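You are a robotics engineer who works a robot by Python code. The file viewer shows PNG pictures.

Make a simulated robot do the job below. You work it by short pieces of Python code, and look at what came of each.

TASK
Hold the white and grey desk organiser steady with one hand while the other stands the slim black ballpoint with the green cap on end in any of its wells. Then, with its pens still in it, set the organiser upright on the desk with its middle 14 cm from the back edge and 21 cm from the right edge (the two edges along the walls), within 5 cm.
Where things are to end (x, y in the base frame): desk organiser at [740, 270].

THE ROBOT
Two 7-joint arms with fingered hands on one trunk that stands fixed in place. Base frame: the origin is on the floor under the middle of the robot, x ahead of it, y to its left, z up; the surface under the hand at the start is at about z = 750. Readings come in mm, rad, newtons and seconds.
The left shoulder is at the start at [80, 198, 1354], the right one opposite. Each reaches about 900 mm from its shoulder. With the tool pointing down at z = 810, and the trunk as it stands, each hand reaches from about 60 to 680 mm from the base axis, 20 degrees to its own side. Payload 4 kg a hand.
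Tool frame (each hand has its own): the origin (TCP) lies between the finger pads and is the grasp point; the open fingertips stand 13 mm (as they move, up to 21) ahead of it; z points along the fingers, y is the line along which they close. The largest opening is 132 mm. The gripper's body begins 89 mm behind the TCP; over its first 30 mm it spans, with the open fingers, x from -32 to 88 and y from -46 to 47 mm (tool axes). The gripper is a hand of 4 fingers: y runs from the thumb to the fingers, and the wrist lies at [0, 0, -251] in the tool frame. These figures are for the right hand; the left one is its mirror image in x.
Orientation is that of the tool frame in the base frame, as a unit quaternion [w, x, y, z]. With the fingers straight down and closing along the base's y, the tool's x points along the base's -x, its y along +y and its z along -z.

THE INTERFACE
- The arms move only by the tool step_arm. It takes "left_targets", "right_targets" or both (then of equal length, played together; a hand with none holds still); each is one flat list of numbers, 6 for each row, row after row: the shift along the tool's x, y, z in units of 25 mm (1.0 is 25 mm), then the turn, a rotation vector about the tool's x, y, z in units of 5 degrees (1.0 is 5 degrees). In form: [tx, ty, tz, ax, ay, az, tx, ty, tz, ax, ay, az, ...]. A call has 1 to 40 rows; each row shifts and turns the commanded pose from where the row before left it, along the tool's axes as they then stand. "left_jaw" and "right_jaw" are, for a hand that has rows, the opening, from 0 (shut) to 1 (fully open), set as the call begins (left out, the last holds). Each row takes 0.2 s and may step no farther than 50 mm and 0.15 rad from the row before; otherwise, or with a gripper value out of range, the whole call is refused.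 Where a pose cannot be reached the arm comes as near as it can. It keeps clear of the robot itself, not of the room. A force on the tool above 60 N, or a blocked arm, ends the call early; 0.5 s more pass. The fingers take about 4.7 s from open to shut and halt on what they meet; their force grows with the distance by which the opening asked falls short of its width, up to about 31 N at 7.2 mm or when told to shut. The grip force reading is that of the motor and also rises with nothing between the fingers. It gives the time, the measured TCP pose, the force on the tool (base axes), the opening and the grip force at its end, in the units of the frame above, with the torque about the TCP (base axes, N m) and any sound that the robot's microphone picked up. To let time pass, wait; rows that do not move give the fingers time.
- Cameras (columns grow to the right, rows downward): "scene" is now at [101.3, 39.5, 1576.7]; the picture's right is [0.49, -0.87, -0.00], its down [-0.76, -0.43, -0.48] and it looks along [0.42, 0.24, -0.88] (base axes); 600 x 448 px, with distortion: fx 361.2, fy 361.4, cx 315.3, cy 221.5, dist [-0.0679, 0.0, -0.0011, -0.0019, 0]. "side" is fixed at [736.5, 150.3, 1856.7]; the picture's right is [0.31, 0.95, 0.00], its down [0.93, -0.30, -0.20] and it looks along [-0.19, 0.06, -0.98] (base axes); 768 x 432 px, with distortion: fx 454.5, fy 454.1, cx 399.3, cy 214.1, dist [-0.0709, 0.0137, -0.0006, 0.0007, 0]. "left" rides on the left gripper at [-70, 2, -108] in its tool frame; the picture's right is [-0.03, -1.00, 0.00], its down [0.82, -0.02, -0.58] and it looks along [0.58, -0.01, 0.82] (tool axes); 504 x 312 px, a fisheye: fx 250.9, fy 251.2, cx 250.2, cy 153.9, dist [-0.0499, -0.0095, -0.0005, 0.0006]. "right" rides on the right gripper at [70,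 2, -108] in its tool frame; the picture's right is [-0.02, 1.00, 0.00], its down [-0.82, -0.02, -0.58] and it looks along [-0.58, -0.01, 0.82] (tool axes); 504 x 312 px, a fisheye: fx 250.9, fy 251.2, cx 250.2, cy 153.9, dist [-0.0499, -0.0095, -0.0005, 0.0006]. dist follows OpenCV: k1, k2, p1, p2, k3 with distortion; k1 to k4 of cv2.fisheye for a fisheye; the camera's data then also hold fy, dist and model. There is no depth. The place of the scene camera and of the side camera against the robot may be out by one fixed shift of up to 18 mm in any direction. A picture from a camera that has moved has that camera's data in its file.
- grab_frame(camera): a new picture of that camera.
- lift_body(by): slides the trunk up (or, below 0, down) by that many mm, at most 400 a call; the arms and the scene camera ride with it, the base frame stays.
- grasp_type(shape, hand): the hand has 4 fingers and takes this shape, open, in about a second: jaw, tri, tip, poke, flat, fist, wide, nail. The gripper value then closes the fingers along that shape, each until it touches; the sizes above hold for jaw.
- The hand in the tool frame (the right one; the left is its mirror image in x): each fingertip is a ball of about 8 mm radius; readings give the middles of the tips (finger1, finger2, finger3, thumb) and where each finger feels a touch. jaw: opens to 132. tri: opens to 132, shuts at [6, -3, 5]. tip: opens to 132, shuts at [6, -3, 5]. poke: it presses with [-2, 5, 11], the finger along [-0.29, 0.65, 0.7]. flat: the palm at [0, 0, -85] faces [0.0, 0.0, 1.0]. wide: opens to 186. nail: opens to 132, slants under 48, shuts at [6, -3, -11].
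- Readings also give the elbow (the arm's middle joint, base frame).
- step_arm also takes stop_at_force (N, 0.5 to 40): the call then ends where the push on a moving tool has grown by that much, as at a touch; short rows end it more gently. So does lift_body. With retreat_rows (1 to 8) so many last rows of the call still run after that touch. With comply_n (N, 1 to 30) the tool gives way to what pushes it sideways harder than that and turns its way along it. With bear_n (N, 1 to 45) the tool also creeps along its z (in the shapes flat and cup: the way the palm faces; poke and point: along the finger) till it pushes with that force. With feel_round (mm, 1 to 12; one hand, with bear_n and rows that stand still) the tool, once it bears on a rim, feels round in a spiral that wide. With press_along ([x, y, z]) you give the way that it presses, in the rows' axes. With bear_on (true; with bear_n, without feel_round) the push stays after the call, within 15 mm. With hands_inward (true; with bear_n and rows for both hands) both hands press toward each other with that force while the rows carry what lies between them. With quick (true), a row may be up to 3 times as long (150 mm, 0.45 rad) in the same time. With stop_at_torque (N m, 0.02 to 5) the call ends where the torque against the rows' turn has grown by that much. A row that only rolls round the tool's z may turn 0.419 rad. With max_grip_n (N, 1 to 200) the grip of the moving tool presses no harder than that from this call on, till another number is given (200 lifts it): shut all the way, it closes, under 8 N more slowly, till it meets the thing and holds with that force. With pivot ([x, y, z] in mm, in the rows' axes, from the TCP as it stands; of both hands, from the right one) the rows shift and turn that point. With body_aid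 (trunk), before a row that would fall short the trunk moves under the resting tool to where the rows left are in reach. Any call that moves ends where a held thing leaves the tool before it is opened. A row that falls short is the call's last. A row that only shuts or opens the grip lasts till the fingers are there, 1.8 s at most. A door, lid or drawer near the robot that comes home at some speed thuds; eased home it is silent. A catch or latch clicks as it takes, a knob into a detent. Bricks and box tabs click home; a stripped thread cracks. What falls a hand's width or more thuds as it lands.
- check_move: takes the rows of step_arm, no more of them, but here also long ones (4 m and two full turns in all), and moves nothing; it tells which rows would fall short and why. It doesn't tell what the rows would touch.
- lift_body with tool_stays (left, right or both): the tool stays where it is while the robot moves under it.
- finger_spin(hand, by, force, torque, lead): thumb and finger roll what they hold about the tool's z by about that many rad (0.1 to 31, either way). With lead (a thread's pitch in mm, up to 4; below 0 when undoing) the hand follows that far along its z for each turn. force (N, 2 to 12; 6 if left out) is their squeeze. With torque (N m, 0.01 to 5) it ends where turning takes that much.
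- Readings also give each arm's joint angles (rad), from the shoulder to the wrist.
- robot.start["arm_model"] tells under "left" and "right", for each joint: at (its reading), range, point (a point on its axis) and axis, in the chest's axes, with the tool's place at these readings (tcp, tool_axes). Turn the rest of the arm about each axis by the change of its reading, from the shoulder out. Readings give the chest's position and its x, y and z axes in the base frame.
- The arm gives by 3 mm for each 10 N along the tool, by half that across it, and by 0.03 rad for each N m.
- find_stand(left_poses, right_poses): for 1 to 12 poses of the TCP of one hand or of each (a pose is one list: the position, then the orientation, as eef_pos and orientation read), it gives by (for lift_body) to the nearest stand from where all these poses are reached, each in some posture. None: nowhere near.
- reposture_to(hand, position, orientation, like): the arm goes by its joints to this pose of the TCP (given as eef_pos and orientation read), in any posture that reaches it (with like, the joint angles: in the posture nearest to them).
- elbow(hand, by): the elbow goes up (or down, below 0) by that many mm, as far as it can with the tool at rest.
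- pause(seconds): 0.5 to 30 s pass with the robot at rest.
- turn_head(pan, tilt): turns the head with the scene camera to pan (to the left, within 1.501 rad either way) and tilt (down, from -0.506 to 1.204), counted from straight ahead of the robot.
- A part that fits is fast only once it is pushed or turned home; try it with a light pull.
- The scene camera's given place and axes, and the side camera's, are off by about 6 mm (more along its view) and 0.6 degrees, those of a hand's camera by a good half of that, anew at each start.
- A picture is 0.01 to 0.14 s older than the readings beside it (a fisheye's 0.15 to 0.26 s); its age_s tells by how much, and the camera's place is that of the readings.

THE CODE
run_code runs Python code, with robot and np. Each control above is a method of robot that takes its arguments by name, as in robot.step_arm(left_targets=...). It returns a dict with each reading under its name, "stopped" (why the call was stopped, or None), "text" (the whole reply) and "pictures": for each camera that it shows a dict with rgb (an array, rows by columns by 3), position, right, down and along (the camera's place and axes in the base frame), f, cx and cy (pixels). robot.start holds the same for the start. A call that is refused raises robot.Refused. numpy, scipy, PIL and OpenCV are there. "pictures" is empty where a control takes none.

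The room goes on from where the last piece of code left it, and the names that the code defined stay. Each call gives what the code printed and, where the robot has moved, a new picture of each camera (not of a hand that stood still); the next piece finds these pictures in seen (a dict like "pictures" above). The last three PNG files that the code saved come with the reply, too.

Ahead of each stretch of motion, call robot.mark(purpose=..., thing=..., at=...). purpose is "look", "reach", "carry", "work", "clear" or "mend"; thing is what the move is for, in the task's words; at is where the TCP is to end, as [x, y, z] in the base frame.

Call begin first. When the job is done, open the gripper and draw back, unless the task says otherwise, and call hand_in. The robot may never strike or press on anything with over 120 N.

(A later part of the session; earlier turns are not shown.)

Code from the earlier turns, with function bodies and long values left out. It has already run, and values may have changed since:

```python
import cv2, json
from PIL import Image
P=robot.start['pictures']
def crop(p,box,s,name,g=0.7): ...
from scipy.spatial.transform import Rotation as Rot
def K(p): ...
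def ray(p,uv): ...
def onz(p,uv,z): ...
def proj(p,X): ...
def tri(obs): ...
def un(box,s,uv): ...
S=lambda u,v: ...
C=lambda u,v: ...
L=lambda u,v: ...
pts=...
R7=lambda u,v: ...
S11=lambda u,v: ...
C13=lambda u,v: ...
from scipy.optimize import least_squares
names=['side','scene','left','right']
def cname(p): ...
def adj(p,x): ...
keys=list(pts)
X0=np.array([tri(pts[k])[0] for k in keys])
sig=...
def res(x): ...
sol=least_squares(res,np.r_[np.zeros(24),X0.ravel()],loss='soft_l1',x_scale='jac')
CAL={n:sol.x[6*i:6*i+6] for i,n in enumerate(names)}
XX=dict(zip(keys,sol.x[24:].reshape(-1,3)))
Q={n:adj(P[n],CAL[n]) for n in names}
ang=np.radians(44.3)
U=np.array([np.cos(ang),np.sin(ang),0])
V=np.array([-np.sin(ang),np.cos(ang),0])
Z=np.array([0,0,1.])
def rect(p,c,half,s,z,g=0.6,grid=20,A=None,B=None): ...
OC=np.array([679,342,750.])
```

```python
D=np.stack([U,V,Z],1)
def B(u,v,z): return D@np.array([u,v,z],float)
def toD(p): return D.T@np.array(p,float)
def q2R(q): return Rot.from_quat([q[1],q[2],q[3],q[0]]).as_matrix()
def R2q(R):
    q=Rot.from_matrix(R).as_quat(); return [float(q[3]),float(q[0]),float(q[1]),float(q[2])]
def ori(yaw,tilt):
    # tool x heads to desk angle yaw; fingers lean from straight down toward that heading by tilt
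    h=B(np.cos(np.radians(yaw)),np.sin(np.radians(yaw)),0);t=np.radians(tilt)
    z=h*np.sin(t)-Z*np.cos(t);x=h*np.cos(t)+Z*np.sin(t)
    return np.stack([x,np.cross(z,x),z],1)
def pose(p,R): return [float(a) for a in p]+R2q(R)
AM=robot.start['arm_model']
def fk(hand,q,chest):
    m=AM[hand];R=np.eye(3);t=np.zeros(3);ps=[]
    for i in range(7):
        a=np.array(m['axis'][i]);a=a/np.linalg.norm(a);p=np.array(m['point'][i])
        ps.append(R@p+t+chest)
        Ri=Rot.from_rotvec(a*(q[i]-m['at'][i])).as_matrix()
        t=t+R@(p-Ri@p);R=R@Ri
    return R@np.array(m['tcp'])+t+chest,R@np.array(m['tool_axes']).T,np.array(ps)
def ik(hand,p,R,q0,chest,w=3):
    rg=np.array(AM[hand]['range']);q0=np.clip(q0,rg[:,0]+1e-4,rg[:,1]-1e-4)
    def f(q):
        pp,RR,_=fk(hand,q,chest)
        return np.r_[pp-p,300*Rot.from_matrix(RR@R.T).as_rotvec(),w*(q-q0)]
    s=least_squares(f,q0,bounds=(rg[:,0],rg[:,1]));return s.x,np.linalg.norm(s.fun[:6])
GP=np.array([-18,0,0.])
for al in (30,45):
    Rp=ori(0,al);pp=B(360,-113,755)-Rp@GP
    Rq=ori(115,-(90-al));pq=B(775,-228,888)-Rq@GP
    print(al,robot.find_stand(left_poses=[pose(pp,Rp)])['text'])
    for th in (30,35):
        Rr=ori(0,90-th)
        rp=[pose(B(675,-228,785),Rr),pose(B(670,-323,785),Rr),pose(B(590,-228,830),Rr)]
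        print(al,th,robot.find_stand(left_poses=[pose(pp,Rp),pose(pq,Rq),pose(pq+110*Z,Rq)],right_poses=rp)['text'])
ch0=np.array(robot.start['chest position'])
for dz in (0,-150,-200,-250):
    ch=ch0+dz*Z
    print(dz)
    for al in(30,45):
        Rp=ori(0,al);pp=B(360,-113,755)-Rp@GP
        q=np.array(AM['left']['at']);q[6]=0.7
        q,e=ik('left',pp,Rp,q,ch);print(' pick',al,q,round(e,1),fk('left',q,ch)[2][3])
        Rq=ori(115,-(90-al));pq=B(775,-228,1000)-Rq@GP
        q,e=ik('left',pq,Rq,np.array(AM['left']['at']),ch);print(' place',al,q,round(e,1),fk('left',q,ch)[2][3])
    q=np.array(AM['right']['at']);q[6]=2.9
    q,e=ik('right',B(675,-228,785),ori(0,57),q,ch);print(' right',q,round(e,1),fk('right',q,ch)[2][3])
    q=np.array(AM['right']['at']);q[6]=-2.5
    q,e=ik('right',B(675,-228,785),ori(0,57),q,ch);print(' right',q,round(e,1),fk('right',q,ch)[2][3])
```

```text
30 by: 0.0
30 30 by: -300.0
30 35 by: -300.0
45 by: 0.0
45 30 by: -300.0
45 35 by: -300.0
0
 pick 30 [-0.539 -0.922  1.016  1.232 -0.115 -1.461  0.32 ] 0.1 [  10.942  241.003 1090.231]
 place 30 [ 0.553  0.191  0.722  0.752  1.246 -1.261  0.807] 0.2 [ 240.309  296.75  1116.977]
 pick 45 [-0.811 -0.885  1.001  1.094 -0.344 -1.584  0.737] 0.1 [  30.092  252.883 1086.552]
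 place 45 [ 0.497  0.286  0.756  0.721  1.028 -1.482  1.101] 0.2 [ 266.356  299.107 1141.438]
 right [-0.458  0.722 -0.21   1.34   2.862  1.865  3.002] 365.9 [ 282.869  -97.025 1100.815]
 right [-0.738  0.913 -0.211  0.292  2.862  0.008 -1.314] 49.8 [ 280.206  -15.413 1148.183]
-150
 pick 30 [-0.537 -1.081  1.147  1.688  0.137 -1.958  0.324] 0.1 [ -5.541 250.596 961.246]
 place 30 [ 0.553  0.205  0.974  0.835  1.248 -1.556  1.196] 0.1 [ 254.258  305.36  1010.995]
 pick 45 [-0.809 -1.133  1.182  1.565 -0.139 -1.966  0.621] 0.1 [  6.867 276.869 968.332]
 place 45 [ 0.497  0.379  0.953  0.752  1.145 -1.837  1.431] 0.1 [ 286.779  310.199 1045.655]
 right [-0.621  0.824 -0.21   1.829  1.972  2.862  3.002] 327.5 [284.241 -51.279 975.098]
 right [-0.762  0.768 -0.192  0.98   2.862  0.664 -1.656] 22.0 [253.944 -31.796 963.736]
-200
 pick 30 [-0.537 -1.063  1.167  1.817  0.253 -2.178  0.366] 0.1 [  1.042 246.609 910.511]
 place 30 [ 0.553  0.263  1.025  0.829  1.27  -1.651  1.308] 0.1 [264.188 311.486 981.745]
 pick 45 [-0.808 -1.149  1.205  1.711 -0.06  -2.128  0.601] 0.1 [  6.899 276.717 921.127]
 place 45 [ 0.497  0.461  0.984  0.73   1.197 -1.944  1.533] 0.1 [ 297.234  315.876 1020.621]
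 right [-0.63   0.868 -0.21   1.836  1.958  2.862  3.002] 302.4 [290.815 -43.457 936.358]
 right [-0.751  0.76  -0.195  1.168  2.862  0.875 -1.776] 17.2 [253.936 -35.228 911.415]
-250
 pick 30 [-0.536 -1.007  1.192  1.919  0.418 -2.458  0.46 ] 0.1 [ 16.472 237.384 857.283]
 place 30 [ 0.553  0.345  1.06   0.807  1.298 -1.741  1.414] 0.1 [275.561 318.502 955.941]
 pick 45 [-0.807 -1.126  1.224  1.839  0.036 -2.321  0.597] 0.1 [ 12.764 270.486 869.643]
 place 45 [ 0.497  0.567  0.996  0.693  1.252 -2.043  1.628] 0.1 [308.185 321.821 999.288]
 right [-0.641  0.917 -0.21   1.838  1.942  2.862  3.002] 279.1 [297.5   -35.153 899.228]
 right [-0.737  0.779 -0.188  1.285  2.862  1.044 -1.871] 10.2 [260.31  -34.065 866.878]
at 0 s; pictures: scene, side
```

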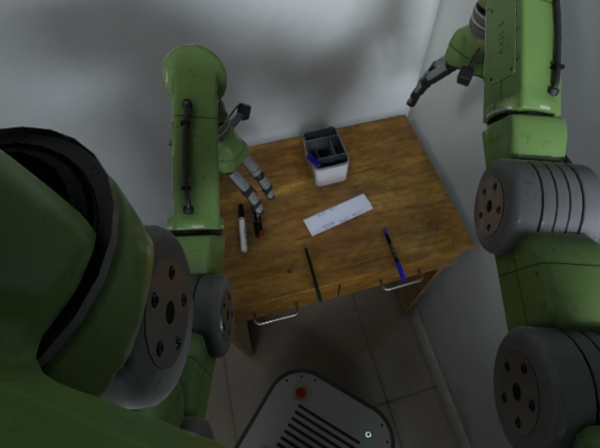

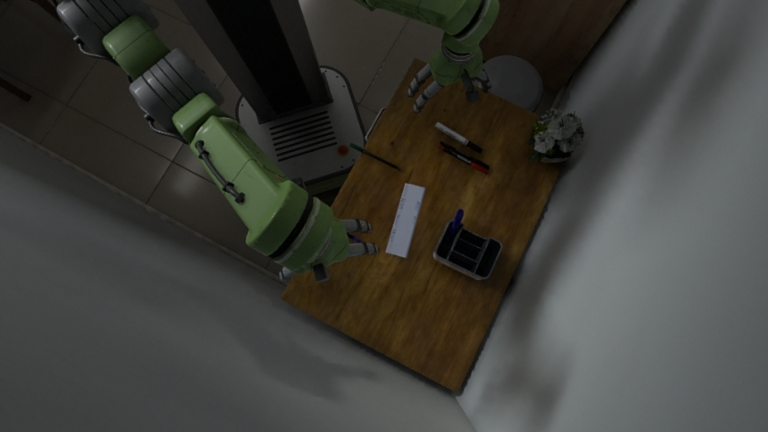

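```python
rng=np.random.default_rng(0)
def margin(hand,q):
    rg=np.array(AM[hand]['range']);return np.minimum(q-rg[:,0],rg[:,1]-q)
for dz in (-200,-250,-300):
  ch=ch0+dz*Z
  for th in (33,40,45):
    for (u,v,z,yaw) in((677,-228,785,0),(672,-323,785,0),(590,-228,850,0)):
        out=[]
        for q0 in ([-.7,.3,.6,1.0,2.7,1.2,-1.9],[-.7,.3,.6,.6,0.3,-1.0,1.0]):
            q,e=ik('right',B(u,v,z),ori(yaw,90-th),np.array(q0),ch)
            out.append(f"{np.round(q,2)} e{e:.0f} elb{np.round(toD(fk('right',q,ch)[2][3]))}")
        print(dz,th,u,v,*out)
```

```text
-200 33 677 -228 [-0.75  0.76 -0.17  1.14  2.86  0.87 -1.77] e17 elb[ 159. -202.  913.] [-0.72  0.48  0.56  0.55  0.26 -0.69  1.65] e0 elb[ 161. -211.  952.]
-200 33 672 -323 [-0.64  0.78 -0.2   1.16  2.86  0.91 -1.86] e47 elb[ 160. -231.  917.] [-0.54  0.54  0.52  0.51  0.52 -0.71  1.35] e0 elb[ 164. -254.  960.]
-200 33 590 -228 [-0.71  0.25  0.39  1.4   2.86  1.24 -1.98] e0 elb[  92. -209.  880.] [-0.71  0.    0.96  0.94  0.36 -1.07  1.78] e0 elb[  80. -208.  921.]
-200 40 677 -228 [-0.74  0.83 -0.17  1.08  2.86  1.03 -1.86] e10 elb[ 177. -206.  933.] [-0.72  0.58  0.54  0.48  0.29 -0.85  1.71] e0 elb[ 179. -211.  974.]
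-200 40 672 -323 [-0.62  0.86 -0.2   1.1   2.86  1.08 -1.97] e37 elb[ 177. -238.  936.] [-0.55  0.64  0.5   0.44  0.48 -0.85  1.46] e0 elb[ 182. -256.  982.]
-200 40 590 -228 [-0.71  0.2   0.7   1.12  2.82  1.35 -2.01] e0 elb[ 107. -209.  914.] [-0.71  0.08  1.01  0.83  0.4  -1.23  1.84] e0 elb[  99. -209.  942.]
-200 45 677 -228 [-0.73  0.89 -0.15  0.98  2.86  1.11 -1.92] e5 elb[ 192. -209.  951.] [-0.72  0.67  0.5   0.41  0.3  -0.94  1.75] e0 elb[ 194. -212.  993.]
-200 45 672 -323 [-0.61  0.93 -0.2   1.02  2.86  1.16 -2.03] e29 elb[ 190. -243.  954.] [-0.56  0.74  0.44  0.38  0.46 -0.93  1.51] e0 elb[ 197. -258. 1001.]
-200 45 590 -228 [-0.71  0.25  0.72  1.04  2.77  1.46 -2.05] e0 elb[ 122. -210.  928.] [-0.71  0.14  1.04  0.73  0.42 -1.33  1.88] e0 elb[ 113. -209.  959.]
-250 33 677 -228 [-0.74  0.77 -0.16  1.26  2.86  1.04 -1.87] e11 elb[ 164. -206.  869.] [-0.72  0.44  0.67  0.6   0.29 -0.84  1.71] e0 elb[ 160. -211.  913.]
-250 33 672 -323 [-0.62  0.81 -0.2   1.28  2.86  1.09 -1.96] e39 elb[ 166. -236.  873.] [-0.54  0.49  0.65  0.55  0.51 -0.85  1.45] e0 elb[ 162. -253.  921.]
-250 33 590 -228 [-0.71  0.15  0.74  1.22  2.84  1.31 -2.  ] e0 elb[  99. -209.  862.] [-0.71  0.02  1.05  0.94  0.4  -1.2   1.83] e0 elb[  89. -209.  889.]
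-250 40 677 -228 [-0.72  0.79 -0.02  1.1   2.86  1.17 -1.95] e2 elb[ 183. -211.  892.] [-0.72  0.55  0.66  0.51  0.32 -0.99  1.76] e0 elb[ 178. -211.  937.]
-250 40 672 -323 [-0.6   0.89 -0.2   1.19  2.86  1.24 -2.06] e27 elb[ 183. -244.  895.] [-0.55  0.6   0.63  0.46  0.49 -0.99  1.54] e0 elb[ 180. -255.  945.]
-250 40 590 -228 [-0.71  0.23  0.78  1.12  2.76  1.49 -2.06] e0 elb[ 119. -210.  882.] [-0.71  0.1   1.1   0.81  0.44 -1.35  1.89] e0 elb[ 107. -209.  912.]
-250 45 677 -228 [-0.72  0.7   0.39  0.7   2.86  1.18 -1.96] e0 elb[ 194. -212.  931.] [-0.72  0.64  0.63  0.43  0.34 -1.08  1.8 ] e0 elb[ 193. -212.  956.]
-250 45 672 -323 [-0.59  0.96 -0.19  1.1   2.86  1.31 -2.11] e18 elb[ 196. -249.  914.] [-0.56  0.7   0.58  0.4   0.48 -1.07  1.59] e0 elb[ 194. -257.  965.]
-250 45 590 -228 [-0.71  0.29  0.8   1.03  2.71  1.6  -2.1 ] e0 elb[ 134. -211.  898.] [-0.71  0.17  1.13  0.7   0.47 -1.45  1.93] e0 elb[ 121. -210.  931.]
-300 33 677 -228 [-0.72  0.76 -0.05  1.28  2.86  1.18 -1.94] e3 elb[ 173. -210.  830.] [-0.72  0.44  0.77  0.62  0.32 -0.98  1.76] e0 elb[ 163. -211.  879.]
-300 33 672 -323 [-0.6   0.86 -0.2   1.35  2.86  1.24 -2.04] e30 elb[ 176. -242.  835.] [-0.54  0.49  0.74  0.57  0.52 -0.98  1.53] e0 elb[ 164. -254.  886.]
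-300 33 590 -228 [-0.71  0.2   0.81  1.21  2.78  1.45 -2.04] e0 elb[ 115. -210.  832.] [-0.71  0.06  1.14  0.91  0.43 -1.32  1.88] e0 elb[ 100. -209.  860.]
-300 40 677 -228 [-0.72  0.62  0.5   0.79  2.85  1.22 -1.97] e0 elb[ 185. -212.  879.] [-0.72  0.55  0.75  0.51  0.35 -1.12  1.81] e0 elb[ 181. -211.  904.]
-300 40 672 -323 [-0.58  0.94 -0.19  1.25  2.86  1.37 -2.13] e17 elb[ 192. -250.  858.] [-0.55  0.61  0.72  0.47  0.51 -1.11  1.61] e0 elb[ 182. -256.  912.]
-300 40 590 -228 [-0.71  0.28  0.85  1.09  2.71  1.61 -2.1 ] e0 elb[ 134. -211.  855.] [-0.71  0.15  1.19  0.76  0.48 -1.47  1.94] e0 elb[ 117. -210.  886.]
-300 45 677 -228 [-0.72  0.71  0.48  0.71  2.82  1.31 -1.99] e0 elb[ 199. -212.  899.] [-0.72  0.66  0.72  0.43  0.38 -1.2   1.84] e0 elb[ 195. -212.  925.]
-300 45 672 -323 [-0.57  1.   -0.17  1.14  2.86  1.43 -2.17] e8 elb[ 205. -256.  879.] [-0.56  0.71  0.68  0.39  0.51 -1.19  1.65] e0 elb[ 196. -257.  933.]
-300 45 590 -228 [-0.71  0.34  0.87  1.    2.66  1.72 -2.15] e0 elb[ 147. -211.  873.] [-0.71  0.23  1.21  0.64  0.5  -1.56  1.97] e0 elb[ 130. -210.  907.]
at 0 s; pictures: none, as the robot has not moved
```

```python
def handpts(hand,p,R,op=82):
    s=1 if hand=='right' else -1
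    L_=[[x,y,13] for x in(-28,28) for y in(-op,op)]+[[s*92,y,z] for y in(-20,20) for z in(-95,-130)]+[[x,y,-89] for x in(-35,35) for y in(-50,50)]
    return np.array(L_)@R.T+p
q0=np.array(AM['right']['at'])
pre=B(600,-228,1040);Rr=ori(0,55)
q1,e=ik('right',pre,Rr,np.array([-.7,.1,.9,.85,.35,-1.05,1.78]),ch0);print(q1,e)
p0=fk('right',q0,ch0)[0]
for s in np.linspace(0,1,13):
    p,R,ps=fk('right',q0+(q1-q0)*s,ch0);h=handpts('right',p,R)@D
    d=np.linalg.norm(np.cross(p-p0,(pre-p0)/np.linalg.norm(pre-p0)))
    print(round(s,2),np.round(toD(p)),'wrist',np.round(toD(ps[5])),'min',np.round(h.min(0)),'max',np.round(h.max(0)),round(d))
def rows_from(poses,p,R):
    out=[]
    for p2,R2 in poses:
        out+=list(R.T@(p2-p)/25)+list(np.degrees(Rot.from_matrix(R.T@R2).as_rotvec())/5);p,R=p2,R2
    return [float(a) for a in out]
def rowmax(r):
    a=np.array(r).reshape(-1,6);return len(a),round(25*np.linalg.norm(a[:,:3],axis=1).max(),1),round(np.radians(5*np.linalg.norm(a[:,3:],axis=1).max()),3)
def ease(n,k=0.25):
    t=(np.arange(n)+.5)/n;v=np.minimum(1,np.minimum(t,1-t)/k);v=np.sin(v*np.pi/2);return np.cumsum(v)/v.sum()
def bez(ps,s):
    ps=[np.array(p,float) for p in ps]
    while len(ps)>1: ps=[a+(b-a)*s for a,b in zip(ps,ps[1:])]
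    return ps[0]
CMD={h:(np.array(robot.start[h+'_eef_pos'],float),q2R(robot.start[h+'_orientation'])) for h in('left','right')}
AL=40
Rp=ori(0,AL)
ppre=B(360,-113,755)-Rp@GP-Rp[:,2]*55
pl=CMD['left'][0]
path=[(bez([pl,B(380,-90,960),ppre-Rp[:,2]*50,ppre],s),ori(135.7*(1-s),AL*s**2)) for s in ease(24)]
r=rows_from(path,*CMD['left']);print(rowmax(r))
print(robot.check_move(left_targets=r)['text'])
q=np.array(AM['left']['at'])
for p,R in path[::2]+path[-1:]:
    q,e=ik('left',p,R,q,ch0);ps=fk('left',q,ch0)[2];print(np.round(q,2),round(e,1),np.round(toD(p)),np.round(ps[5]))
```

```text
[-0.709  0.069  0.927  0.877  0.356 -1.074  1.783] 0.0033901173187674727
0.0 [ 497. -395. 1139.] wrist [ 496. -394. 1390.] min [ 417. -473. 1126.] max [ 575. -316. 1269.] 0
0.08 [ 484. -474. 1135.] wrist [ 495. -380. 1368.] min [ 406. -552. 1092.] max [ 558. -354. 1242.] 48
0.17 [ 479. -539. 1165.] wrist [ 493. -365. 1346.] min [ 398. -607. 1098.] max [ 549. -396. 1272.] 70
0.25 [ 487. -578. 1219.] wrist [ 489. -350. 1326.] min [ 398. -626. 1137.] max [ 552. -433. 1312.] 88
0.33 [ 509. -585. 1283.] wrist [ 483. -336. 1306.] min [ 404. -609. 1196.] max [ 569. -458. 1367.] 124
0.42 [ 542. -558. 1340.] wrist [ 476. -321. 1287.] min [ 418. -588. 1258.] max [ 598. -457. 1427.] 177
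0.5 [ 583. -502. 1376.] wrist [ 468. -306. 1268.] min [ 440. -556. 1291.] max [ 633. -397. 1457.] 230
0.58 [ 623. -429. 1382.] wrist [ 458. -292. 1251.] min [ 467. -499. 1286.] max [ 668. -331. 1463.] 265
0.67 [ 657. -352. 1353.] wrist [ 447. -278. 1236.] min [ 496. -431. 1258.] max [ 694. -268. 1432.] 270
0.75 [ 675. -284. 1293.] wrist [ 435. -265. 1221.] min [ 523. -368. 1213.] max [ 704. -201. 1364.] 241
0.83 [ 673. -237. 1211.] wrist [ 422. -252. 1207.] min [ 543. -322. 1154.] max [ 691. -150. 1302.] 180
0.92 [ 648. -218. 1121.] wrist [ 409. -240. 1195.] min [ 551. -302. 1075.] max [ 671. -131. 1250.] 95
1.0 [ 600. -228. 1040.] wrist [ 394. -228. 1184.] min [ 507. -310. 1010.] max [ 627. -146. 1190.] 0
(24, np.float64(24.2), np.float64(0.133))
left hand would fall short: row 3, 4, 5, 6, 8 (row 3: the arm would meet the robot's body; short by 7.0 mm and 0.035 rad; another posture of the arm reaches the last pose; with body_aid the robot looks for a place from which the rows are in reach)
left fingertips at the last pose, as now bent (base frame): [[366.0, 96.0, 793.0], [385.0, 115.0, 816.0], [282.0, 221.0, 817.0], [262.0, 201.0, 794.0]]
[ 0.55 -0.71  1.65  1.08  1.18 -2.74  2.18] 0.0 [ 526.   11. 1008.] [ 369.  375. 1260.]
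[ 0.49 -0.78  1.62  1.19  1.18 -2.74  2.13] 0.0 [ 504.   -4. 1000.] [ 364.  350. 1252.]
[ 0.37 -0.86  1.54  1.33  1.17 -2.73  2.03] 0.0 [469. -27. 984.] [ 358.  307. 1236.]
[ 0.23 -0.89  1.42  1.46  1.13 -2.72  1.91] 0.0 [433. -49. 963.] [ 353.  262. 1215.]
[ 0.07 -0.87  1.29  1.54  1.07 -2.7   1.8 ] 0.0 [402. -68. 941.] [ 349.  217. 1191.]
[-0.1  -0.83  1.16  1.59  0.99 -2.66  1.67] 0.0 [377. -82. 917.] [ 344.  173. 1166.]
[-0.26 -0.77  1.02  1.62  0.87 -2.61  1.53] 0.0 [356. -94. 893.] [ 334.  131. 1139.]
[-0.42 -0.71  0.89  1.65  0.72 -2.52  1.36] 0.0 [ 342. -102.  870.] [ 318.   92. 1110.]
[-0.58 -0.67  0.76  1.66  0.52 -2.4   1.18] 0.0 [ 333. -108.  848.] [ 293.   61. 1080.]
[-0.72 -0.66  0.66  1.67  0.3  -2.24  0.99] 0.0 [ 331. -111.  830.] [ 260.   41. 1049.]
[-0.84 -0.68  0.57  1.68  0.09 -2.07  0.84] 0.0 [ 334. -113.  816.] [ 228.   37. 1020.]
[-0.89 -0.7   0.53  1.69 -0.04 -1.95  0.76] 0.0 [ 338. -113.  809.] [ 208.   42. 1004.]
[-0.9  -0.7   0.52  1.69 -0.06 -1.94  0.75] 0.0 [ 338. -113.  809.] [ 205.   43. 1001.]
at 0 s; pictures: scene, side
```

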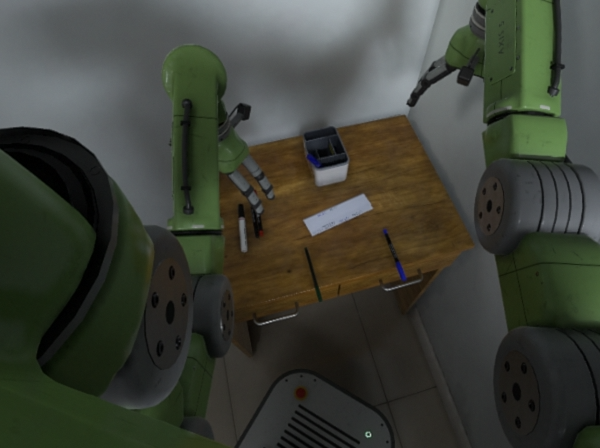

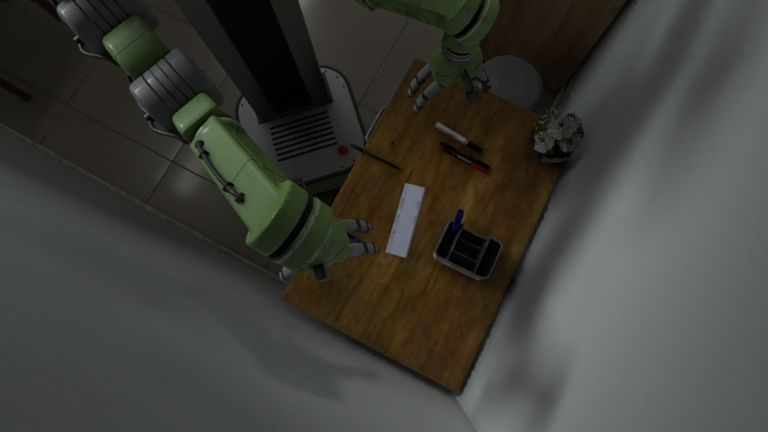

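```python
pg=B(360,-113,755)-Rp@np.array([-18,0,-1.])
ppre=pg+45*Z-15*U
for name,cps,tp in (('a',[B(490,-70,930),ppre+B(-5,0,50)],2),('b',[B(480,-50,900),ppre+B(0,0,40)],2),('c',[B(450,-80,930),ppre+B(0,0,40)],2)):
    path=[(bez([pl]+cps+[ppre],s),ori(135.7*(1-s),AL*s**tp)) for s in ease(24)]
    r=rows_from(path+[(pg,Rp)],*CMD['left']);print(name,rowmax(r[:-6]))
    print(robot.check_move(left_targets=r)['text'])
def sm(x): x=np.clip(x,0,1);return x*x*(3-2*x)
def rpath(bump,n=36,pre=pre):
    q1,e=ik('right',pre,Rr,np.array([-.7,.1,.9,.85,.35,-1.05,1.78]),ch0)
    pa,Ra,_=fk('right',q0,ch0);dp=CMD['right'][0]-pa
    out=[];qs=[]
    for s in ease(n,0.15):
        q=q0+(q1-q0)*s
        q[0]=q0[0]+(q1[0]-q0[0])*(1-(1-s)**2)
        b=bump*np.sin(np.pi*s);q[4]+=b;q[6]-=0.8*b
        p,R,ps=fk('right',q,ch0);R=Rot.from_matrix(R).as_matrix();out.append((p+dp*(1-s),R));qs.append(q)
    out[-1]=(pre,Rr)
    return out,qs
for bump in (0.7,0.9,1.1):
    rp,qs=rpath(bump)
    H=np.vstack([handpts('right',p,R)@D for p,R in rp])
    r=rows_from(rp,*CMD['right']);print(bump,rowmax(r),H.min(0),H.max(0))
    r=rows_from(rp+[(pre-100*V,ori(-10,55))],*CMD['right'])
    print(robot.check_move(right_targets=r)['text'])
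```

```text
a (24, np.float64(18.5), np.float64(0.133))
every row is in reach
left fingertips at the last pose, as now bent (base frame): [[391.0, 120.0, 751.0], [411.0, 140.0, 774.0], [308.0, 246.0, 774.0], [288.0, 226.0, 751.0]]
b (24, np.float64(19.5), np.float64(0.133))
every row is in reach
left fingertips at the last pose, as now bent (base frame): [[391.0, 121.0, 751.0], [411.0, 140.0, 774.0], [308.0, 246.0, 774.0], [288.0, 226.0, 751.0]]
c (24, np.float64(20.3), np.float64(0.133))
every row is in reach
left fingertips at the last pose, as now bent (base frame): [[391.0, 121.0, 750.0], [411.0, 140.0, 774.0], [308.0, 246.0, 774.0], [288.0, 227.0, 751.0]]
0.7 (36, np.float64(39.4), np.float64(0.151)) [ 413.345 -555.936 1009.607] [ 712.604  -86.784 1409.679]
every row is in reach
right fingertips at the last pose, as now bent (base frame): [[710.0, 130.0, 1053.0], [693.0, 119.0, 1023.0], [609.0, 241.0, 1023.0], [626.0, 253.0, 1053.0]]
0.9 (36, np.float64(41.1), np.float64(0.157)) [ 413.586 -531.624 1009.607] [ 713.305  -79.858 1401.027]
every row is in reach
right fingertips at the last pose, as now bent (base frame): [[709.0, 130.0, 1053.0], [692.0, 119.0, 1024.0], [609.0, 241.0, 1024.0], [626.0, 252.0, 1053.0]]
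1.1 (36, np.float64(42.9), np.float64(0.164)) [ 413.977 -502.009 1009.607] [ 718.624  -73.47  1396.712]
every row is in reach
right fingertips at the last pose, as now bent (base frame): [[709.0, 130.0, 1053.0], [692.0, 118.0, 1023.0], [609.0, 241.0, 1023.0], [626.0, 252.0, 1053.0]]
at 0 s; pictures: scene, side
```

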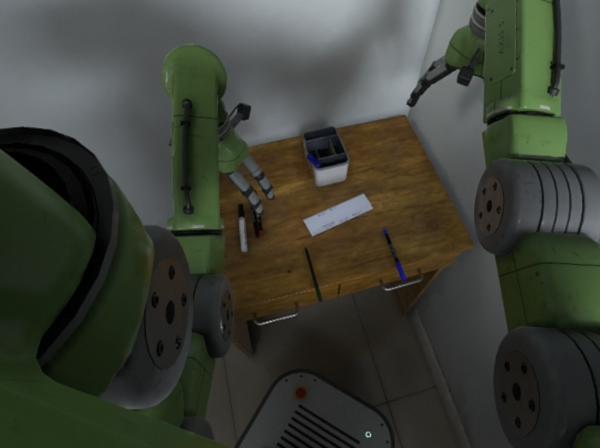

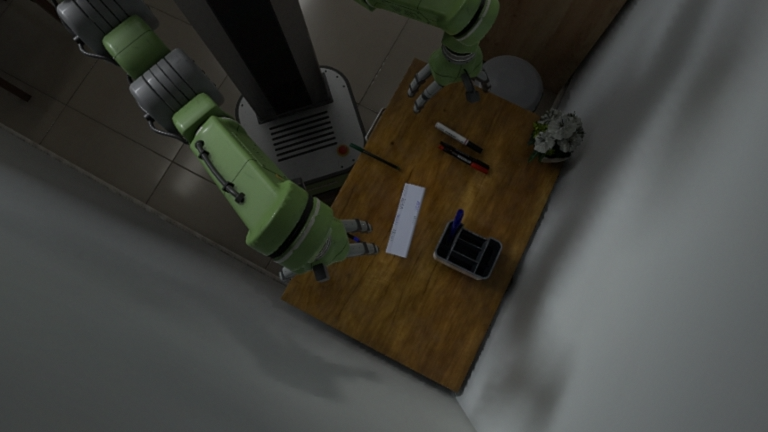

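```python
def show(o,hands=('left','right')):
    print('t',o['time_s'],'stopped',o['stopped'],'chest',o.get('chest position'))
    for h in hands:
        R=q2R(o[h+'_orientation'])
        print(h,'uvz',toD(o[h+'_eef_pos']),'z',toD(R[:,2]),'y',toD(R[:,1]))
        print('  ',{k[len(h)+1:]:v for k,v in o.items() if k.startswith(h) and k not in(h+'_orientation',)})
def cur(o,h): return np.array(o[h+'_eef_pos'],float),q2R(o[h+'_orientation'])
path=[(bez([pl,B(450,-80,930),ppre+B(0,0,40),ppre],s),ori(135.7*(1-s),AL*s**2)) for s in ease(23)]
r=rows_from(path,*CMD['left']);print(rowmax(r))
robot.mark(purpose='reach',thing='slim black ballpoint with the green cap',at=[float(a) for a in pg])
o=robot.step_arm(left_targets=r,left_jaw=0.3);show(o)
print(toD(ppre))
g1={n:robot.grab_frame(camera=n)['pictures'][n] for n in('left','side','scene')}
crop(g1['left'],(100,0,400,312),3.4,'a.png')
```

```text
(23, np.float64(21.1), np.float64(0.139))
t 2.3 stopped stopped in row 10 (left hand): the arm was blocked (arm near the robot's body); the commanded pose is now the measured one chest [3.9, 2.1, 1351.0]
left uvz [460.091 -53.144 939.9  ] z [-0.006  0.064 -0.998] y [0.995 0.095 0.   ]
   {'eef_pos': [366.4, 283.3, 939.9], 'force': [0.6, -0.1, -0.3], 'moment': [0.02, 0.01, -0.02], 'finger_gap': 23.0, 'finger_force': 26.9, 'shape': 'jaw', 'fingertips': [[-17.6, 2.5, -4.1], [18.4, 4.4, -2.1], [17.5, -6.6, -1.7], [-18.1, -8.1, -1.2]], 'joint angles': [0.244, -0.73, 1.312, 1.393, 1.08, -2.688, 1.74], 'elbow': [91.1, 199.1, 1104.9], "joints allow a turn about the tool's z of": [4.887, 0.0]}
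right uvz [ 498.865 -396.42  1135.1  ] z [-0.003 -0.    -1.   ] y [ 0.698  0.716 -0.002]
   {'eef_pos': [633.9, 64.7, 1135.1], 'force': [-0.3, -1.1, 0.4], 'moment': [0.0, 0.01, -0.02], 'finger_gap': 132.0, 'finger_force': 0.1, 'shape': 'jaw', 'fingertips': [[18.3, 73.9, 5.1], [-17.9, 72.8, 4.8], [-18.3, -74.6, 4.4], [17.5, -74.5, 5.4]], 'joint angles': [-0.443, 1.115, 0.244, 0.698, 1.862, 2.843, 0.735], 'elbow': [370.7, -60.1, 1278.2]}
[ 359.432 -113.     810.804]
at 2 s; pictures: scene, left, side, a.png
```

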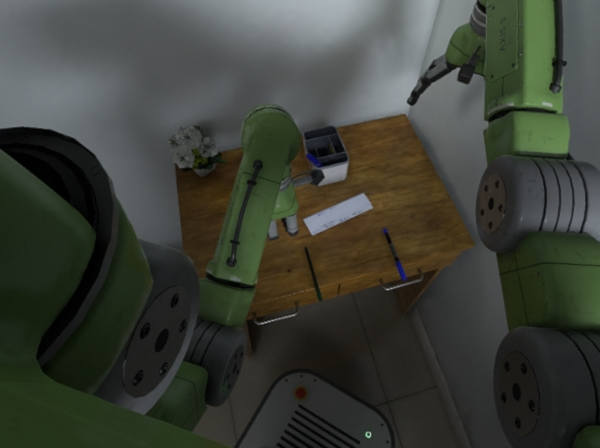

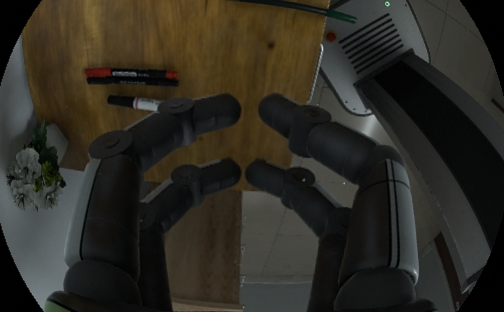

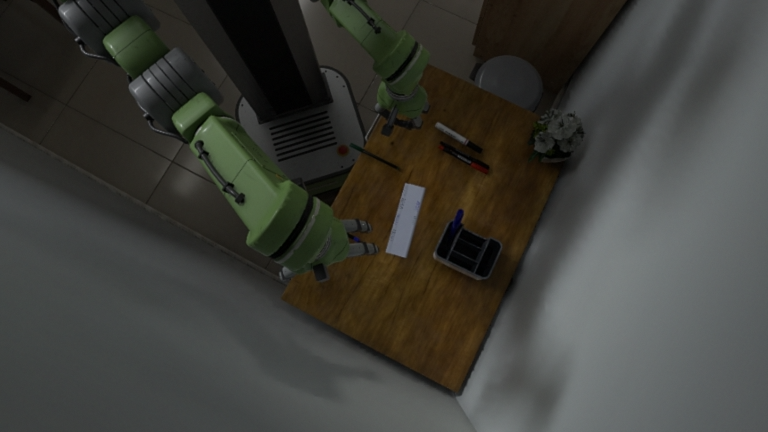

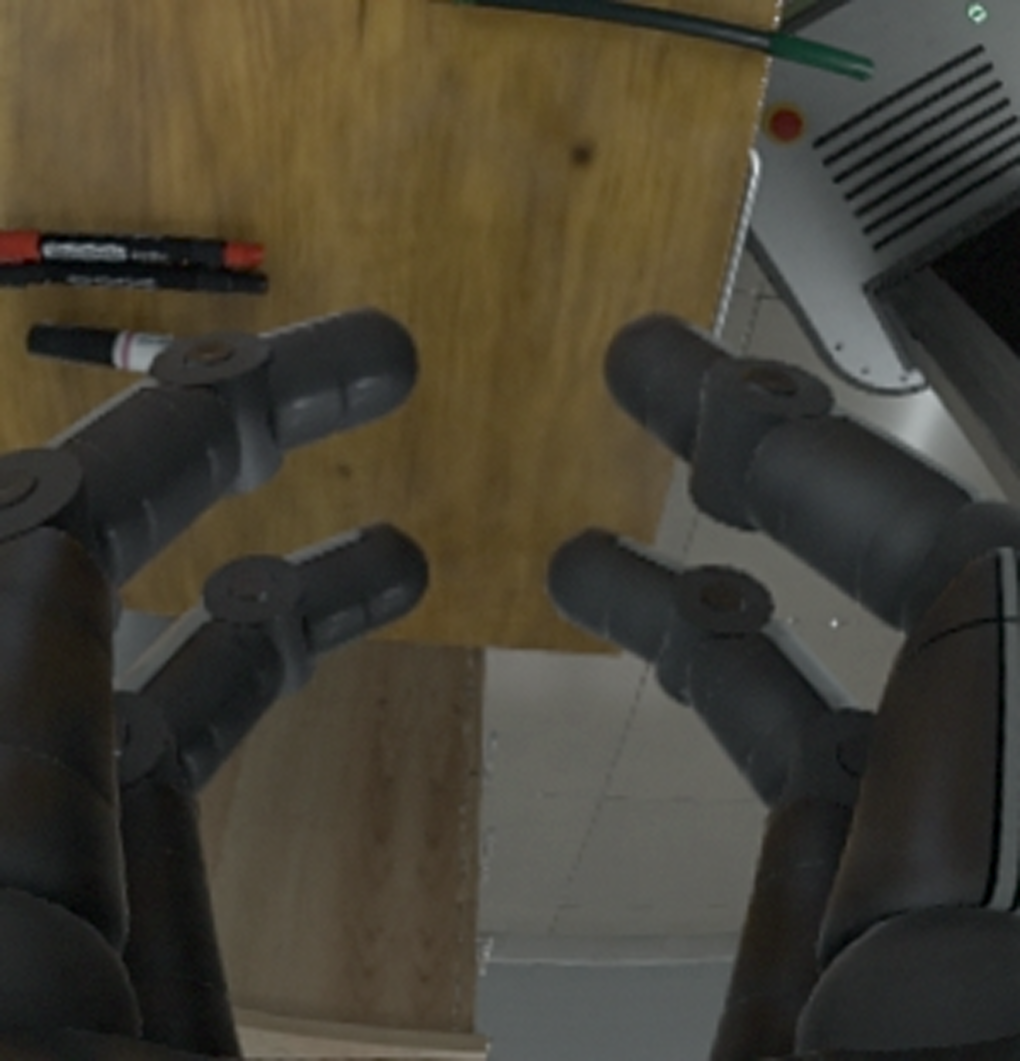

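```python
print(o['text'])
g=robot.grab_frame(camera='left');print(g['text'])
c=robot.check_move(left_targets=[0.]*6);print(c['text'])
p,R=cur(o,'left');cam=g['pictures']['left']
for t in o['left_fingertips']: print(t,proj(cam,p+R@np.array(t)))
for uv,x in (((362,362),-18),((660,368),-18),((385,570),18),((590,573),18)):
    oo,d=ray(g1['left'],un((100,0),3.4,uv));oo=R.T@(oo-p);d=R.T@d;print(oo+d*(x-oo[0])/d[0])
crop(cam,(0,0,504,312),2,'a.png')
crop(robot.grab_frame(camera='side')['pictures']['side'],(150,0,500,200),3,'b.png',0.5)
```

```text
time_s: 2.3
left_eef_pos: [366.4, 283.3, 939.9]
left_orientation: [-0.03, 0.344, 0.939, 0.011]
left_force: [0.6, -0.1, -0.3]
left_moment: [0.02, 0.01, -0.02]
left_finger_gap: 23.0
left_finger_force: 26.9
left_shape: jaw
left_fingertips: [[-17.6, 2.5, -4.1], [18.4, 4.4, -2.1], [17.5, -6.6, -1.7], [-18.1, -8.1, -1.2]]
left_joint angles: [0.244, -0.73, 1.312, 1.393, 1.08, -2.688, 1.74]
left_elbow: [91.1, 199.1, 1104.9]
right_eef_pos: [633.9, 64.7, 1135.1]
right_orientation: [-0.001, 0.0, 1.0, -0.001]
right_force: [-0.3, -1.1, 0.4]
right_moment: [0.0, 0.01, -0.02]
right_finger_gap: 132.0
right_finger_force: 0.1
right_shape: jaw
right_fingertips: [[18.3, 73.9, 5.1], [-17.9, 72.8, 4.8], [-18.3, -74.6, 4.4], [17.5, -74.5, 5.4]]
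right_joint angles: [-0.443, 1.115, 0.244, 0.698, 1.862, 2.843, 0.735]
right_elbow: [370.7, -60.1, 1278.2]
left joints allow a turn about the tool's z of: [4.887, 0.0]
trunk travel left (down, up): [-761.0, 79.0]
chest position: [3.9, 2.1, 1351.0]
chest axes: [[1.0, 0.0, -0.0024], [0.0, 1.0, -0.0012], [0.0024, 0.0012, 1.0]]
head pan, tilt: [0.51, 1.065]
stops so far: 1
stopped in row 10 (left hand): the arm was blocked (arm near the robot's body); the commanded pose is now the measured one
taken
every row is in reach
left fingertips at the last pose, as now bent (base frame): [[395.0, 289.0, 935.0], [368.0, 312.0, 938.0], [337.0, 275.0, 937.0], [363.0, 251.0, 935.0]]
[-17.6, 2.5, -4.1] [[249.33  115.003]]
[18.4, 4.4, -2.1] [[244.348 172.494]]
[17.5, -6.6, -1.7] [[264.389 171.173]]
[-18.1, -8.1, -1.2] [[271.711 112.017]]
[-18.     24.037   4.196]
[-18.    -19.609   4.521]
[18.    22.213  1.176]
[ 18.    -11.674   1.577]
at 3 s; pictures: scene, left, side, a.png, b.png
```

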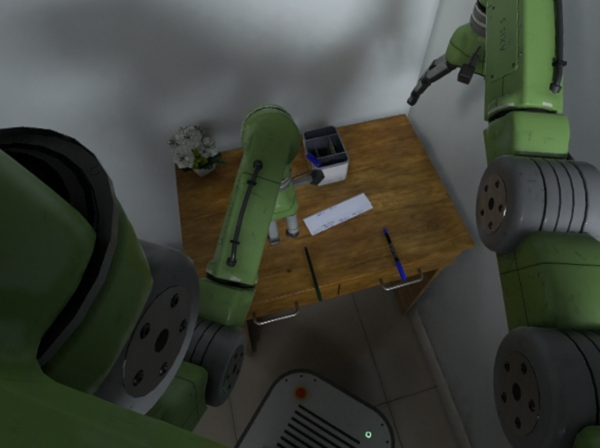

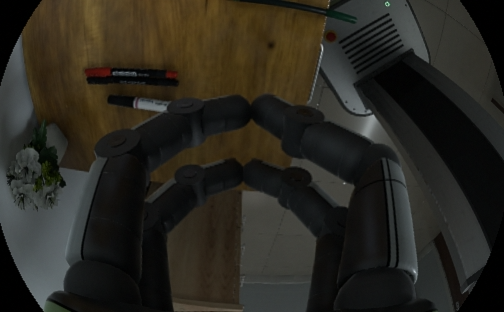

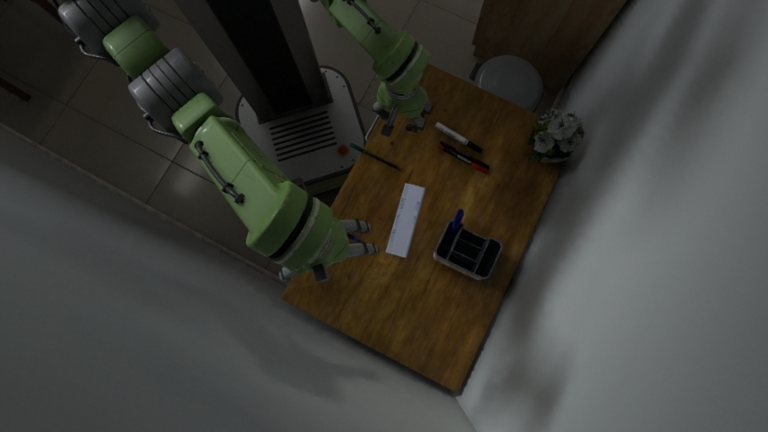

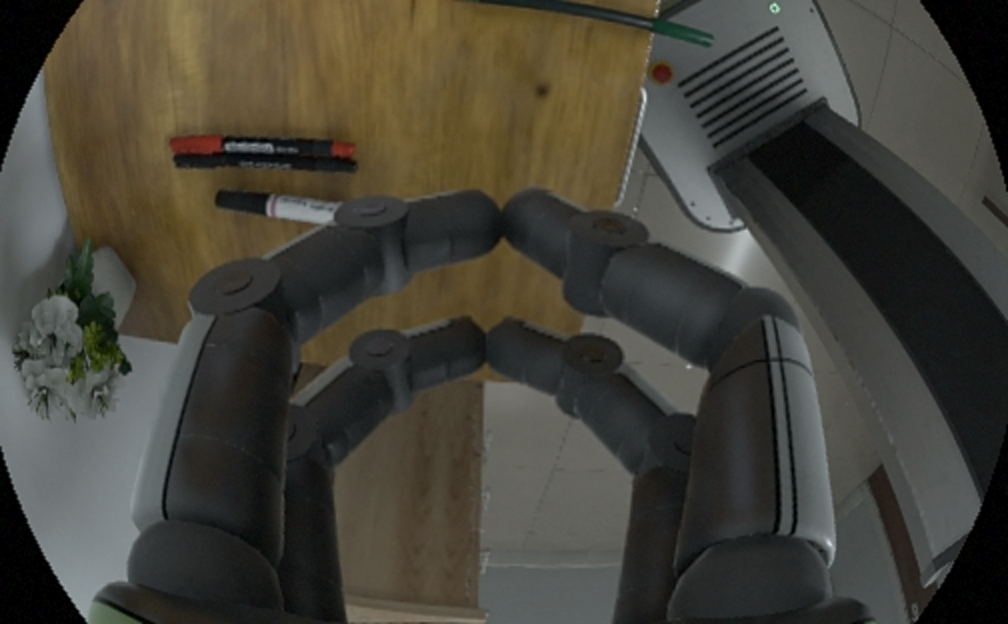

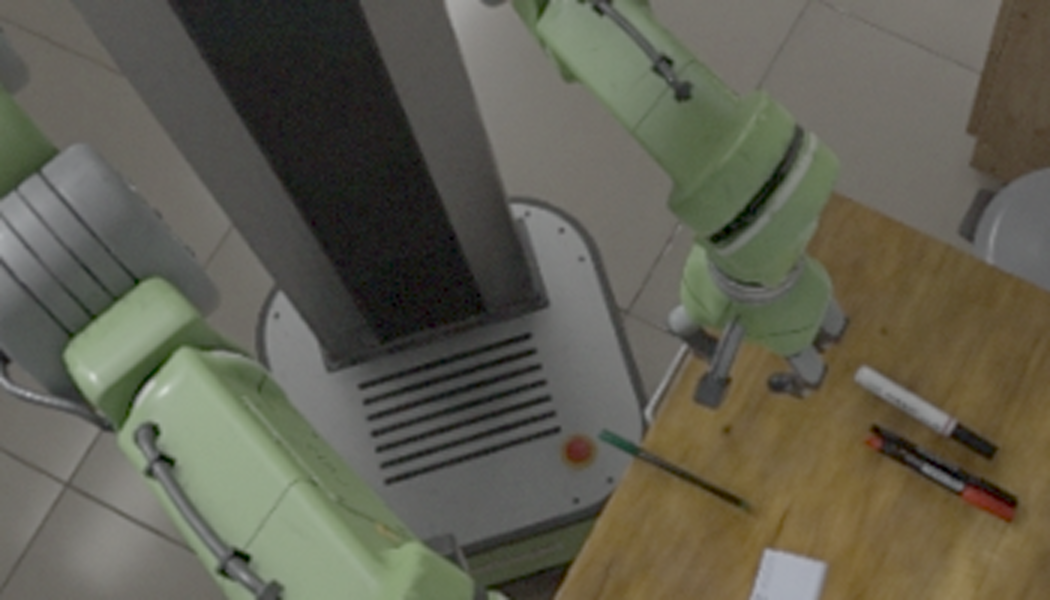

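```python
pc,Rc=cur(o,'left')
def chk(r,h='left'):
    t=robot.check_move(**{h+'_targets':r})['text'].split('\n');return ' | '.join(a for a in t if 'fingertips at' not in a)[:330]
for nm,d in (('-x',[-1,0,0]),('+x',[1,0,0]),('-y',[0,-1,0]),('+y',[0,1,0]),('-z',[0,0,-1]),('+z',[0,0,1]),('-u',-U)):
    print(nm,chk(rows_from([(pc+np.array(d)*15*k,Rc) for k in range(1,11)],pc,Rc)))
print([round(s,3) for s in ease(23)[6:11]],[toD(p) for p,R in path[6:11]])
y0=np.degrees(np.arctan2(toD(Rc[:,0])[1],toD(Rc[:,0])[0]));t0=3.7;print(y0)
for nm,cps,tp in (('a',[B(440,-85,880),ppre+B(10,0,25)],1.5),('b',[B(450,-90,860),ppre+B(25,0,15)],1.5),('c',[B(420,-85,900),ppre+B(0,0,30)],1)):
  for off in (0,20,40,60):
    pth=[(bez([pc]+cps+[ppre],s)-np.array([off,0,0])*min(1,4*s),ori(y0*(1-s),t0+(AL-t0)*s**tp)) for s in ease(22)]
    print(nm,off,chk(rows_from(pth,pc,Rc)))
```

```text
-x left hand would fall short: row 2, 3, 4, 5, 6, 7, 8, 9, 10 (row 2: the arm would meet the robot's body; short by 6.0 mm and 0.0 rad; no clear posture reaches the last pose from here; it does with the tool turned by [0.262, 0.017, -0.017] rad about the base axes; with body_aid the robot looks for a place from which the rows are i
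+x every row is in reach
-y every row is in reach
+y every row is in reach
-z every row is in reach
+z left hand would fall short: row 2, 3, 4, 5, 6, 7, 8, 9, 10 (row 2: the arm would meet the robot's body; short by 12.0 mm and 0.0 rad; no clear posture reaches the last pose from here; it does with the tool turned by [0.401, -0.332, -0.035] rad about the base axes; with body_aid the robot looks for a place from which the rows are
-u left hand would fall short: row 2, 3, 4, 5, 6, 7, 8, 9, 10 (row 2: the arm would meet the robot's body; short by 15.0 mm and 0.0 rad; another posture of the arm reaches the last pose; with body_aid the robot looks for a place from which the rows are in reach)
[np.float64(0.261), np.float64(0.314), np.float64(0.367), np.float64(0.42), np.float64(0.473)] [array([466.575, -47.919, 947.876]), array([454.283, -57.615, 935.778]), array([442.339, -66.437, 923.89 ]), array([430.834, -74.409, 912.246]), array([419.86 , -81.555, 900.881])]
95.45970139917658
a 0 every row is in reach
a 20 every row is in reach
a 40 every row is in reach
a 60 every row is in reach
b 0 every row is in reach
b 20 every row is in reach
b 40 every row is in reach
b 60 every row is in reach
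c 0 every row is in reach
c 20 every row is in reach
c 40 every row is in reach
c 60 left hand would fall short: row 3, 5 (row 3: the arm would meet the robot's body; short by 12.0 mm and 0.07 rad; another posture of the arm reaches the last pose; with body_aid the robot looks for a place from which the rows are in reach)
at 3 s; pictures: scene, side
```

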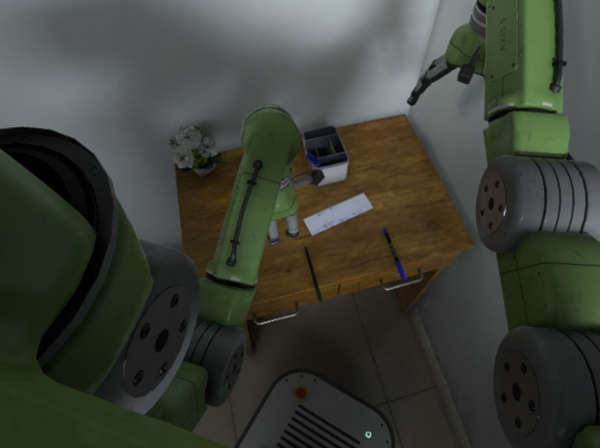

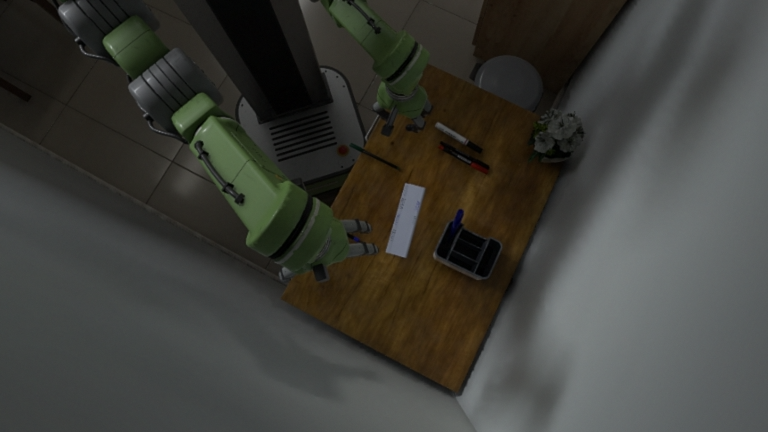

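```python
pth=[(bez([pc,B(455,-85,865),ppre+B(25,0,15),ppre],s),ori(y0*(1-s),t0+(AL-t0)*s**1.5)) for s in ease(18)]
r=rows_from(pth,pc,Rc);print(rowmax(r),chk(r))
robot.mark(purpose='reach',thing='slim black ballpoint with the green cap',at=[float(a) for a in pg])
o=robot.step_arm(left_targets=r,left_jaw=0.35);show(o)
print(toD(ppre))
g1={n:robot.grab_frame(camera=n)['pictures'][n] for n in('left','side','scene')}
crop(g1['left'],(100,0,400,312),3.4,'a.png')
```

```text
(18, np.float64(14.8), np.float64(0.127)) every row is in reach
t 7.3 stopped None chest [3.5, 1.7, 1351.3]
left uvz [ 359.996 -114.192  811.1  ] z [ 0.642 -0.003 -0.767] y [-0.001 -1.     0.004]
   {'eef_pos': [337.4, 169.7, 811.1], 'force': [0.3, -0.1, 0.0], 'moment': [0.0, 0.02, 0.01], 'finger_gap': 46.0, 'finger_force': 0.0, 'shape': 'jaw', 'fingertips': [[-19.7, 30.5, 4.8], [17.3, 29.8, 4.8], [18.1, -30.1, 4.5], [-19.0, -31.2, 4.8]], 'joint angles': [-0.794, -0.759, 0.618, 1.656, -0.119, -1.841, 0.618], 'elbow': [5.2, 273.0, 1057.7], "joints allow a turn about the tool's z of": [3.491, -2.269]}
right uvz [ 498.514 -396.637 1135.1  ] z [-0.003 -0.    -1.   ] y [ 0.698  0.716 -0.002]
   {'eef_pos': [633.8, 64.3, 1135.1], 'force': [-0.1, -0.5, -0.4], 'moment': [0.0, 0.01, -0.01], 'finger_gap': 132.0, 'finger_force': 0.1, 'shape': 'jaw', 'fingertips': [[18.3, 73.9, 5.1], [-17.9, 72.8, 4.8], [-18.3, -74.6, 4.4], [17.5, -74.5, 5.4]], 'joint angles': [-0.443, 1.117, 0.239, 0.7, 1.864, 2.84, 0.737], 'elbow': [370.7, -60.1, 1278.2]}
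[ 359.432 -113.     810.804]
at 7 s; pictures: scene, left, side, a.png
```

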